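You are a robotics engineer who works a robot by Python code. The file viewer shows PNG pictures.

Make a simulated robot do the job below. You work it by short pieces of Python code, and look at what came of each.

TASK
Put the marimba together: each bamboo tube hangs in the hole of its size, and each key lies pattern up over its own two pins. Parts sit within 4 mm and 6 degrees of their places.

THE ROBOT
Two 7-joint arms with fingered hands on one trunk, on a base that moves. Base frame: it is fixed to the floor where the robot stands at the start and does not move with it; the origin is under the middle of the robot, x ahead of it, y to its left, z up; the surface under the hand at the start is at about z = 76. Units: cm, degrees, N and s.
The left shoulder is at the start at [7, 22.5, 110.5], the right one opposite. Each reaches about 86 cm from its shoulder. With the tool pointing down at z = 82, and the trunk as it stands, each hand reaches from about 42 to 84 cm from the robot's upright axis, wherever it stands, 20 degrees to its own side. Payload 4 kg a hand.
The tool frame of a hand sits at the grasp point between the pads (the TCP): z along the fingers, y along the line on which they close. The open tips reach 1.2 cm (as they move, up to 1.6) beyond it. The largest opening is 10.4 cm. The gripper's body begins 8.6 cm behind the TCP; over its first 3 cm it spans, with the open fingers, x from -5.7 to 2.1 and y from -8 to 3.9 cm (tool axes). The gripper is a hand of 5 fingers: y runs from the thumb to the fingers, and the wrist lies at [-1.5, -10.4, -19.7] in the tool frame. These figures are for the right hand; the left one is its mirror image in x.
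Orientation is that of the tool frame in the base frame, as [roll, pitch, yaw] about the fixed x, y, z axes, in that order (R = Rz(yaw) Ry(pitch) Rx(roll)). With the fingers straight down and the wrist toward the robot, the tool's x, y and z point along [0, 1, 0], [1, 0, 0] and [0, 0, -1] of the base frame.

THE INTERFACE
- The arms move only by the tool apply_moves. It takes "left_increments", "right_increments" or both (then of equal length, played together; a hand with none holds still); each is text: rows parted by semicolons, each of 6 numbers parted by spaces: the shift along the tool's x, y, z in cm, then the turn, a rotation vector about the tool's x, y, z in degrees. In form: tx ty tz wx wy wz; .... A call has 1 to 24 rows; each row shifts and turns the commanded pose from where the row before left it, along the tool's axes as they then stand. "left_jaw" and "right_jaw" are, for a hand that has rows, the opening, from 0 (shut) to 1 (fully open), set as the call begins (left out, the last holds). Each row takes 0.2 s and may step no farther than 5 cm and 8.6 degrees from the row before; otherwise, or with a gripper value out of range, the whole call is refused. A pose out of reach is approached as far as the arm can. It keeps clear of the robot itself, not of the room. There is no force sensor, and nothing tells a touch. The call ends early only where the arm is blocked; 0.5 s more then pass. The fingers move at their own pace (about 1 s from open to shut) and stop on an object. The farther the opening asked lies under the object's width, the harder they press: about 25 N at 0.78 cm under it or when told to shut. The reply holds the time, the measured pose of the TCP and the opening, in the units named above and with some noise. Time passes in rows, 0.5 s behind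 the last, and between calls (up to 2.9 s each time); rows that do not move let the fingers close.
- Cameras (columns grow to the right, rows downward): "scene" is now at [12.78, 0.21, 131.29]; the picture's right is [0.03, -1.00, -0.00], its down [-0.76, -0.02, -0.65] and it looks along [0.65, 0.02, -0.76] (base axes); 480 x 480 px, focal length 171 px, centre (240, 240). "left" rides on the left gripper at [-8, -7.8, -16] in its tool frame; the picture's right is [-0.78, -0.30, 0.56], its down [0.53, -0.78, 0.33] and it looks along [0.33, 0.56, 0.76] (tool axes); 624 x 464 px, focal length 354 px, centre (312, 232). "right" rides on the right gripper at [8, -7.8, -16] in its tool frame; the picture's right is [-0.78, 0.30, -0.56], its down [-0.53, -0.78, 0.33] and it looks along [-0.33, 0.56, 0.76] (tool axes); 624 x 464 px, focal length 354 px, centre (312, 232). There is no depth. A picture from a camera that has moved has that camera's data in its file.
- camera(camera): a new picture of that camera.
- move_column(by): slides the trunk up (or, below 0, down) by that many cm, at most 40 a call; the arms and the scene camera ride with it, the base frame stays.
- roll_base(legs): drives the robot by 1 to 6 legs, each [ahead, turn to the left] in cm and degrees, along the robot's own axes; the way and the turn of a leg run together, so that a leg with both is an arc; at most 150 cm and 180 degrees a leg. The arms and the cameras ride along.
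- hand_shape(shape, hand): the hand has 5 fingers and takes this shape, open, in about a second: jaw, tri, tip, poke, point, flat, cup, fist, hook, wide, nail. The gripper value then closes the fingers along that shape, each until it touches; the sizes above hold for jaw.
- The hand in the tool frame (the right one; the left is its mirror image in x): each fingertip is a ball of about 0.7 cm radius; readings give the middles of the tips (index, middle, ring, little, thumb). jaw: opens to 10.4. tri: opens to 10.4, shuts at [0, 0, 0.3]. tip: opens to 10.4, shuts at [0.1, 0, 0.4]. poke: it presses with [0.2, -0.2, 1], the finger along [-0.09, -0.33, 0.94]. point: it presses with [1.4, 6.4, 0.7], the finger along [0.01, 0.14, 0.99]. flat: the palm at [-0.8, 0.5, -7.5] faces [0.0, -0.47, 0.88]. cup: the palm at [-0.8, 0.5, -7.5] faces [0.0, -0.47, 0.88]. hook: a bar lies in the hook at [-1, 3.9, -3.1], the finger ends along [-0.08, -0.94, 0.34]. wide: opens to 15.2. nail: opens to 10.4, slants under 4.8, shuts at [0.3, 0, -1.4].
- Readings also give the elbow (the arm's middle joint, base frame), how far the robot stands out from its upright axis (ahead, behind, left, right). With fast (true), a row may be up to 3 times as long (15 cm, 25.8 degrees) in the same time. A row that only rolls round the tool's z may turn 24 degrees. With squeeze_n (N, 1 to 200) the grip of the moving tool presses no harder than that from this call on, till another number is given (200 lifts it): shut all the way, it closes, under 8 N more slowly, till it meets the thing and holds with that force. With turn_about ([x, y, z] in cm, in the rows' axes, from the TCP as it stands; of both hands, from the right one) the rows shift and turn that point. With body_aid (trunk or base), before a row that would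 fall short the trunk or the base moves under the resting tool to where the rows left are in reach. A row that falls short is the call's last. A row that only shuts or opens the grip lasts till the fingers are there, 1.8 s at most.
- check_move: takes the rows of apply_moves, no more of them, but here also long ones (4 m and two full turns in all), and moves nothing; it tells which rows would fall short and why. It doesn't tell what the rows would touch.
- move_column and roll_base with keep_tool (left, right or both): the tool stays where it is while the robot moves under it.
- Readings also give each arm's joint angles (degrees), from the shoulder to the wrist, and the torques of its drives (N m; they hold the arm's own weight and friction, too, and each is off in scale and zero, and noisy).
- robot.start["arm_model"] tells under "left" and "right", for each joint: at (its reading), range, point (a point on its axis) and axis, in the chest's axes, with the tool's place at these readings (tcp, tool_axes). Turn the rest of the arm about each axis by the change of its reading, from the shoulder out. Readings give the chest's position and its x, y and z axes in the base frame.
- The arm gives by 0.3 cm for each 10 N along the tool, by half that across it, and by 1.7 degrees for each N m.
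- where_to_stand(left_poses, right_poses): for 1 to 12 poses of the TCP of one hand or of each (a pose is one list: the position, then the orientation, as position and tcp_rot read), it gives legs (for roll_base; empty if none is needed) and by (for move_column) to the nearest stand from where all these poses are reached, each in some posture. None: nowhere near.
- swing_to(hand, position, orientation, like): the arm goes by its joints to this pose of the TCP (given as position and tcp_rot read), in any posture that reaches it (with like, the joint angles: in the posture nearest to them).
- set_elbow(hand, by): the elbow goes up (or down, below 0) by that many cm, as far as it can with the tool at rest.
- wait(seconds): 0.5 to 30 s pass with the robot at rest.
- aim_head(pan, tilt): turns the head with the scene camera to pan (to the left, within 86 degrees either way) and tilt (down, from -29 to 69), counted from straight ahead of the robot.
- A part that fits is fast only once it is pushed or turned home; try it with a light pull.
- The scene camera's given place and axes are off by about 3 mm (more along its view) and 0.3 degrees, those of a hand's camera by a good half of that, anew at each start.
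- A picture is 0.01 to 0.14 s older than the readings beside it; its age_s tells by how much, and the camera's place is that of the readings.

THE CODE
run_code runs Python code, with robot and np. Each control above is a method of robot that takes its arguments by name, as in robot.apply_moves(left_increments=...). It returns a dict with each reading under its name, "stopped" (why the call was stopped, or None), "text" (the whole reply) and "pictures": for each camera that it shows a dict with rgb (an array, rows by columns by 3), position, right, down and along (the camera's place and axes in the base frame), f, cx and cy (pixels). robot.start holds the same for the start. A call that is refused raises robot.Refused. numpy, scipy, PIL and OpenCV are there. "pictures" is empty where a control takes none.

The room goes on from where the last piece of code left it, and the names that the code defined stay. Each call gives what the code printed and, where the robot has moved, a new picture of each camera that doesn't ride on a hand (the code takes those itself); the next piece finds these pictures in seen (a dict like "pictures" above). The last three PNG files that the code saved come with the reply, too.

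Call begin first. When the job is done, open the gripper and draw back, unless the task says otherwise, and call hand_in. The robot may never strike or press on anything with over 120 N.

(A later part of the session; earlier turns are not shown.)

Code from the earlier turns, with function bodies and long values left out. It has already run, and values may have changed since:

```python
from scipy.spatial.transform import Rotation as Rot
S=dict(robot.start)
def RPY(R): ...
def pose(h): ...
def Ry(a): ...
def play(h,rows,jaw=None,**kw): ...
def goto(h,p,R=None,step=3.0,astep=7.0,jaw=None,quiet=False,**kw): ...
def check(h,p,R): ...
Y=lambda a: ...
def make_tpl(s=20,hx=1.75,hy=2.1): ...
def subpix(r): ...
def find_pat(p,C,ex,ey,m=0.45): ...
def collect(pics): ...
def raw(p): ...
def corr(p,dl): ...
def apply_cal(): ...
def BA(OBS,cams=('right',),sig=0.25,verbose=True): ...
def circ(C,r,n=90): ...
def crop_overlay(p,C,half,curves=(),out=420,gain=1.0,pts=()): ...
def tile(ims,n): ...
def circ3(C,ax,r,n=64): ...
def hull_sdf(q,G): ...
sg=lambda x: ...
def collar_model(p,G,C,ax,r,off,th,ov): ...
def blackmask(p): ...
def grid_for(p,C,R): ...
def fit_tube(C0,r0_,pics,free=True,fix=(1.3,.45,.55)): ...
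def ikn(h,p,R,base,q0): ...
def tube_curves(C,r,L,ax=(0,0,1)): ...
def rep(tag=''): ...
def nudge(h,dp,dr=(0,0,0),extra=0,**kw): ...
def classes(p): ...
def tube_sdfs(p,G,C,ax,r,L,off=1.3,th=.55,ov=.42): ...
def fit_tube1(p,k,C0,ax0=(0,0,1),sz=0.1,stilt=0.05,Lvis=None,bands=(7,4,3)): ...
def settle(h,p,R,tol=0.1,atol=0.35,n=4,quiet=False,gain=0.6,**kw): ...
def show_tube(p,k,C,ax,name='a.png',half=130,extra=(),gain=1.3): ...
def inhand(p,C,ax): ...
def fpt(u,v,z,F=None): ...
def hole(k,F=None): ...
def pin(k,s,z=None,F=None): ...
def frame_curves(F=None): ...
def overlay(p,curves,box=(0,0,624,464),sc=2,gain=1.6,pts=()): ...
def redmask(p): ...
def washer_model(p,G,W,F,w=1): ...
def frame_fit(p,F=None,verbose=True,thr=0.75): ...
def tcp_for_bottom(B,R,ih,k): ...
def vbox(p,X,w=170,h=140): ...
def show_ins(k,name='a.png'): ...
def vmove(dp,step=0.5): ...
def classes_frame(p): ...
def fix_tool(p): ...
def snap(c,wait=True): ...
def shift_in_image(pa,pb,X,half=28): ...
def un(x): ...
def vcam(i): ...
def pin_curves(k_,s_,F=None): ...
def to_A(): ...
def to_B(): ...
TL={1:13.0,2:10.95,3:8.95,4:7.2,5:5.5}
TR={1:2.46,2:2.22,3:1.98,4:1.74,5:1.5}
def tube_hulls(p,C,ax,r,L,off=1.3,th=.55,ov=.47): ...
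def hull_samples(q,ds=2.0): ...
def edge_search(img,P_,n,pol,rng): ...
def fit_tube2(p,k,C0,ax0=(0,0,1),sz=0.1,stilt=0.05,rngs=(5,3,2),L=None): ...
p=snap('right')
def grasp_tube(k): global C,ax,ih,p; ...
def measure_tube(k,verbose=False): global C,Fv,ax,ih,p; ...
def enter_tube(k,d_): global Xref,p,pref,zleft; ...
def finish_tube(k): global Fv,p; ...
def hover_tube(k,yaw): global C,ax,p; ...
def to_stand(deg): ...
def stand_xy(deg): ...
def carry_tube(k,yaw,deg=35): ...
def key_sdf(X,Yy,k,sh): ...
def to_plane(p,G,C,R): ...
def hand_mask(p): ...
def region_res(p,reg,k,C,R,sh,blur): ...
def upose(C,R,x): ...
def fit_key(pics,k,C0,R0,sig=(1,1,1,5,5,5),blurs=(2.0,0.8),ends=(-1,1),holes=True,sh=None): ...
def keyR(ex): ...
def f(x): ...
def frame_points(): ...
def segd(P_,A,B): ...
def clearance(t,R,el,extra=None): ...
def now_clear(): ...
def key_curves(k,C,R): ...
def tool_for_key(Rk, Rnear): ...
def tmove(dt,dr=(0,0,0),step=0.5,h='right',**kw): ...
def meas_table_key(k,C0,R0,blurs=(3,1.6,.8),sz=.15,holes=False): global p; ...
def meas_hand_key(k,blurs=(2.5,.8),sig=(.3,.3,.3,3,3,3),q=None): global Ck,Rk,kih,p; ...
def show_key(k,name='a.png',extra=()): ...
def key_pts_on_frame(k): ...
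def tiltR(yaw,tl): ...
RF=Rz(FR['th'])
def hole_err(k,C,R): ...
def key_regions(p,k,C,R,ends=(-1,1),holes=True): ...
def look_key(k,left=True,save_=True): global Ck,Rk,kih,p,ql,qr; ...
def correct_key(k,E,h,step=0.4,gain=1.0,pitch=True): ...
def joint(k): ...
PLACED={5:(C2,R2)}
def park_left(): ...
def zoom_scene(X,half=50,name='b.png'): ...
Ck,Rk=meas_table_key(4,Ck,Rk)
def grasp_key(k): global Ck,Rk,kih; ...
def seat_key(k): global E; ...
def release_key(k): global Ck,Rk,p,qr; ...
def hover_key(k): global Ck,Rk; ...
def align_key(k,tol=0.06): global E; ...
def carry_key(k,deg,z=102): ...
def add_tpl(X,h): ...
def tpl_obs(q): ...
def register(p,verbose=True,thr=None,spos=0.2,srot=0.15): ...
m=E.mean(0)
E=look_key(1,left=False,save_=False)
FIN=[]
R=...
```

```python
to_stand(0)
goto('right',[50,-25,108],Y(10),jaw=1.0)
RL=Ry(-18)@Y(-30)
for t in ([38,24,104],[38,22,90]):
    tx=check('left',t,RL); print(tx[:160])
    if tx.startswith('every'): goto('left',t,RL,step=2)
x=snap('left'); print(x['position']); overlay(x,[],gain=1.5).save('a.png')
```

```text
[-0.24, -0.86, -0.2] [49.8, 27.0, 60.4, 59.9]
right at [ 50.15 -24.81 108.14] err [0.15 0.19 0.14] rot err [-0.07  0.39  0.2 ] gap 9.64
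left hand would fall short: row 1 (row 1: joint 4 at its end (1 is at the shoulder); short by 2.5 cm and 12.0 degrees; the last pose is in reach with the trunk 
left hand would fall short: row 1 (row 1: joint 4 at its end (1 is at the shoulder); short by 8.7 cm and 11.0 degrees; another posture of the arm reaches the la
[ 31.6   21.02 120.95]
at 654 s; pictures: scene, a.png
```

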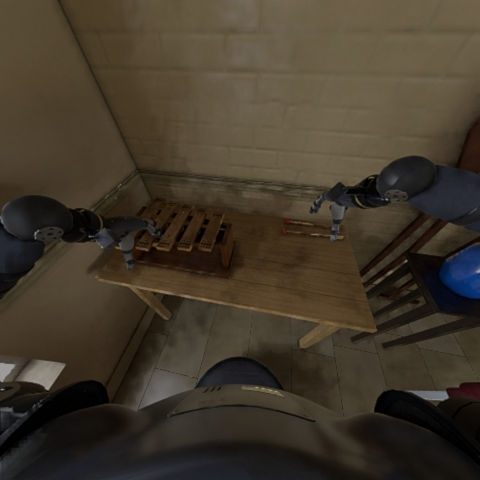

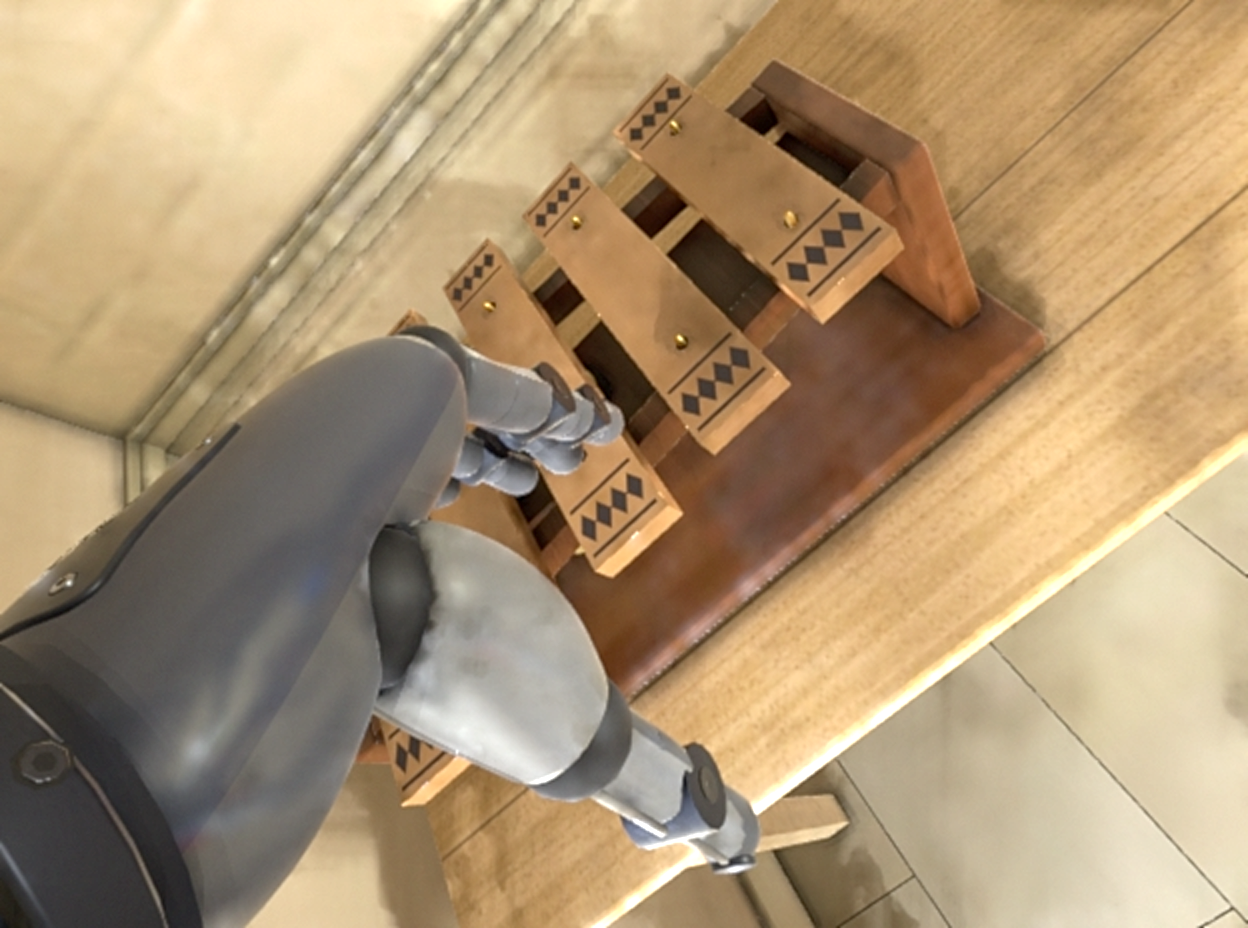

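```python
az=np.radians(52); RR=Rot.from_rotvec(np.radians(22)*np.array([np.sin(az),-np.cos(az),0])).as_matrix()@Y(72)
t=np.array([44,-8,86.]); print('camera at',t+RR@[8,-7.8,-16],'wrist',t+RR@[-1.5,-10.4,-19.7],'look',RR@[-.33,.56,.76],clearance(t,RR,[25,-40,110]))
tx=check('right',t+[0,-4,12],RR); print(tx[:200])
if tx.startswith('every'):
    goto('right',t+[0,-4,12],RR,step=2)
    tx=check('right',t,RR); print(tx[:200])
    if tx.startswith('every'): goto('right',t,RR,step=1.5)
    x=snap('right'); print(S['right_elbow'])
    cs=[]
    for kk in range(1,6): cs.append((circ(hole(kk)+[0,0,1.85-TL[kk]],TR[kk],80),(0,255,0)))
    overlay(x,cs,gain=1.5).save('a.png')
```

```text
camera at [ 30.74 -17.09  97.06] wrist [ 38.08 -23.64 100.8 ] look [ 0.63  0.62 -0.47] {'wrist': np.float64(28.2), 'fore': np.float64(28.0), 'mount': np.float64(17.4), 'cam': np.float64(28.3), 'br': np.float64(25.1)}
every row is in reach
right fingertips at the last pose, as now bent (base frame): [[44.8, -6.6, 99.8], [46.5, -7.1, 99.9], [44.9, -15.3, 103.3], [45.7, -16.0, 104.0], [42.4, -17.6, 95.9]]
right at [ 44.04 -12.18  98.22] err [ 0.04 -0.18  0.22] rot err [ 0.03  0.05 -0.35] gap 9.64
every row is in reach
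right fingertips at the last pose, as now bent (base frame): [[44.7, -2.4, 87.5], [46.5, -2.9, 87.7], [44.8, -11.1, 91.1], [45.7, -11.9, 91.8], [42.4, -13.4, 83.7]]
right at [44.18 -8.   86.07] err [0.18 0.   0.07] rot err [-0.03  0.18  0.14] gap 9.64
[25.16, -49.24, 113.03]
at 661 s; pictures: scene, a.png
```

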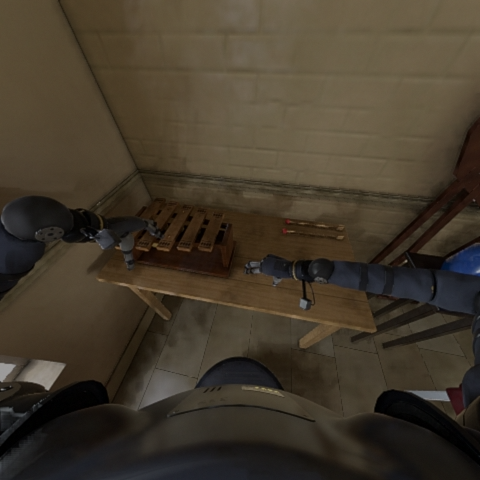

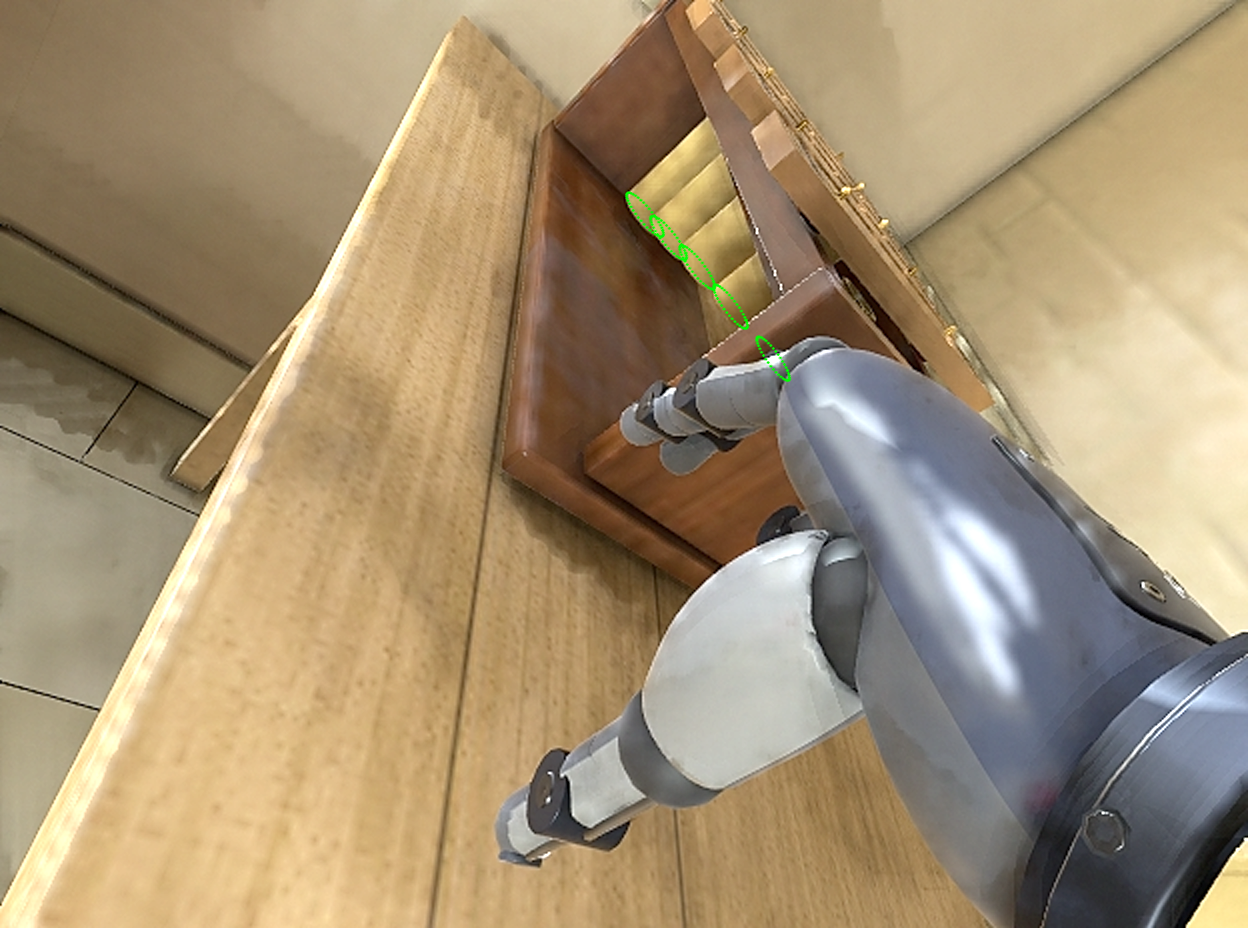

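```python
print(pose('right'))
print(pose('left'))
r=goto('right',[44,-12,98],RR,step=2)
print(pose('right'))
try:
    print(check('right',[48,-26,110],Y(10)))
except Exception as e:
    print('err',e)
try:
    print(check('left',[42,28,112],Y(-20)))
except Exception as e:
    print('err',e)
```

```text
(array([44.14, -8.03, 86.08]), array([[-0.94,  0.27,  0.23],
       [ 0.33,  0.9 ,  0.29],
       [-0.13,  0.35, -0.93]]))
(array([ 41.56,  25.9 , 104.94]), array([[ 0.34,  0.94, -0.  ],
       [ 0.94, -0.34, -0.  ],
       [-0.  , -0.  , -1.  ]]))
right at [ 43.72 -11.94  97.93] err [-0.28  0.06 -0.07] rot err [-0.06  0.09  0.14] gap 9.64
(array([ 43.72, -11.94,  97.93]), array([[-0.94,  0.27,  0.23],
       [ 0.33,  0.9 ,  0.29],
       [-0.13,  0.35, -0.93]]))
every row is in reach
right fingertips at the last pose, as now bent (base frame): [[53.6, -24.2, 109.6], [54.0, -26.0, 109.5], [47.7, -28.7, 115.4], [47.7, -29.8, 116.1], [42.1, -27.1, 109.8]]
every row is in reach
left fingertips at the last pose, as now bent (base frame): [[47.2, 25.5, 111.6], [47.9, 27.1, 111.5], [48.6, 28.7, 111.9], [48.8, 30.2, 113.8], [36.4, 30.1, 111.8]]
at 665 s; pictures: scene
```

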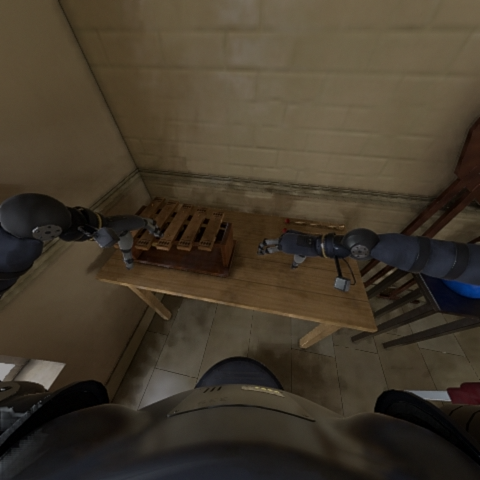

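```python
goto('right',[48,-26,110],Y(10),jaw=1.0)
goto('left',[42,28,112],Y(-20))
from PIL import Image
r=robot.camera(camera='left')
Image.fromarray(r['pictures']['left']['rgb']).resize((1248,928),Image.LANCZOS).save('final_left.png')
r=robot.camera(camera='scene')
im=Image.fromarray(r['pictures']['scene']['rgb'])
im.crop((100,170,340,320)).resize((1200,750),Image.LANCZOS).save('final_scene.png')
```

```text
right at [ 48.03 -26.13 109.81] err [ 0.03 -0.13 -0.19] rot err [-0.   0.  -0.3] gap 9.64
left at [ 41.91  27.91 112.1 ] err [-0.09 -0.09  0.1 ] rot err [-0.03  0.22 -0.1 ] gap 10.37
at 671 s; pictures: scene, final_left.png, final_scene.png
```

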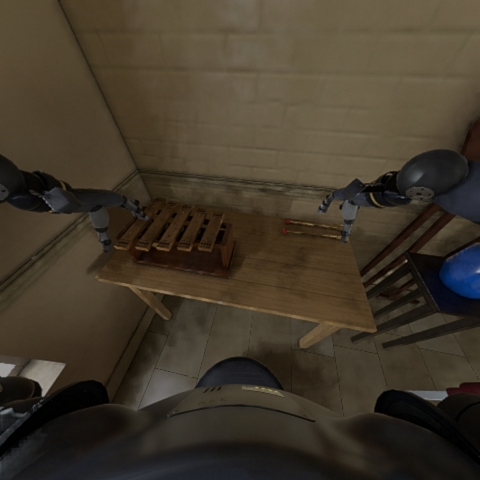

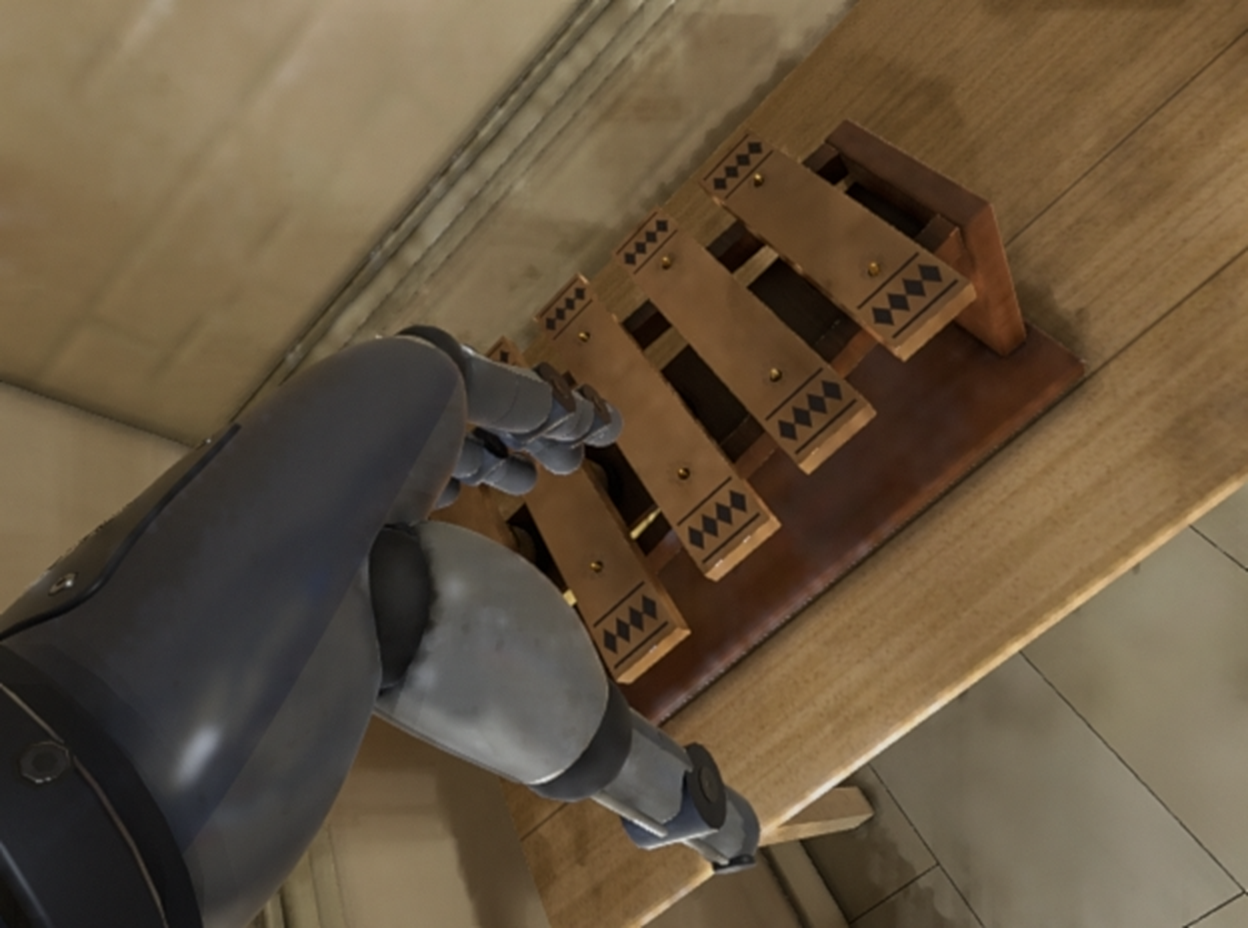

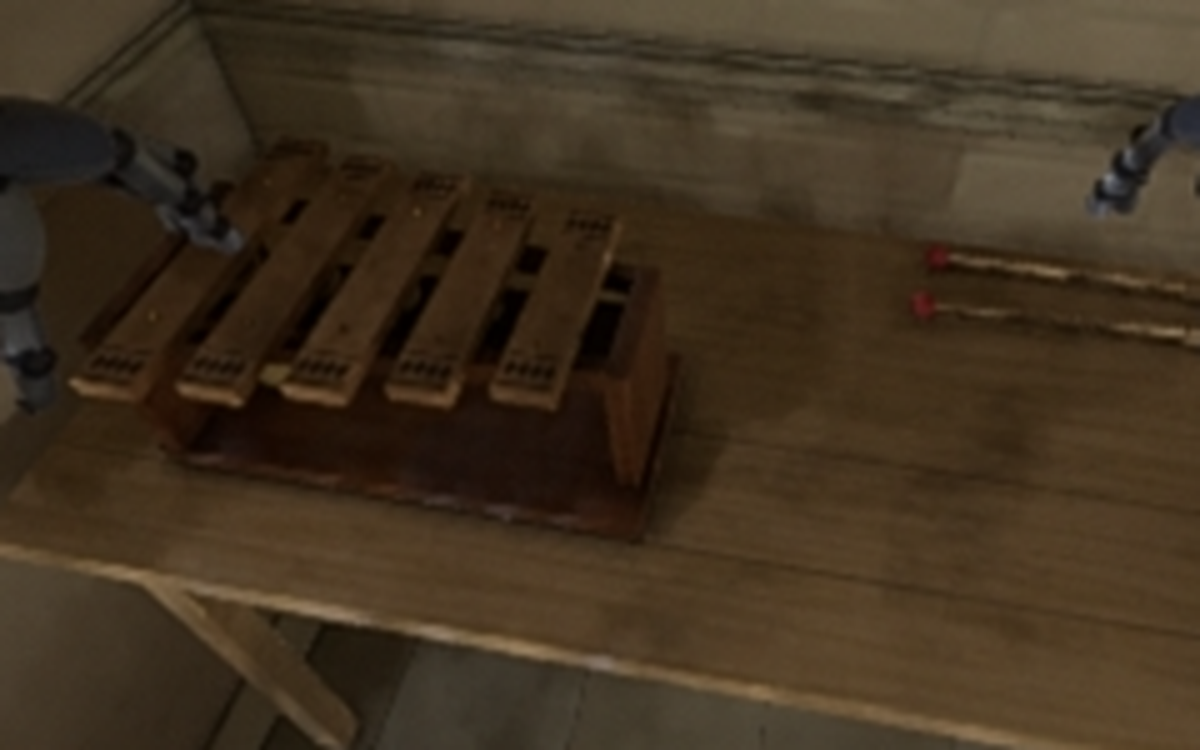

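Request:
hand_in()

```text
Handed in.
```

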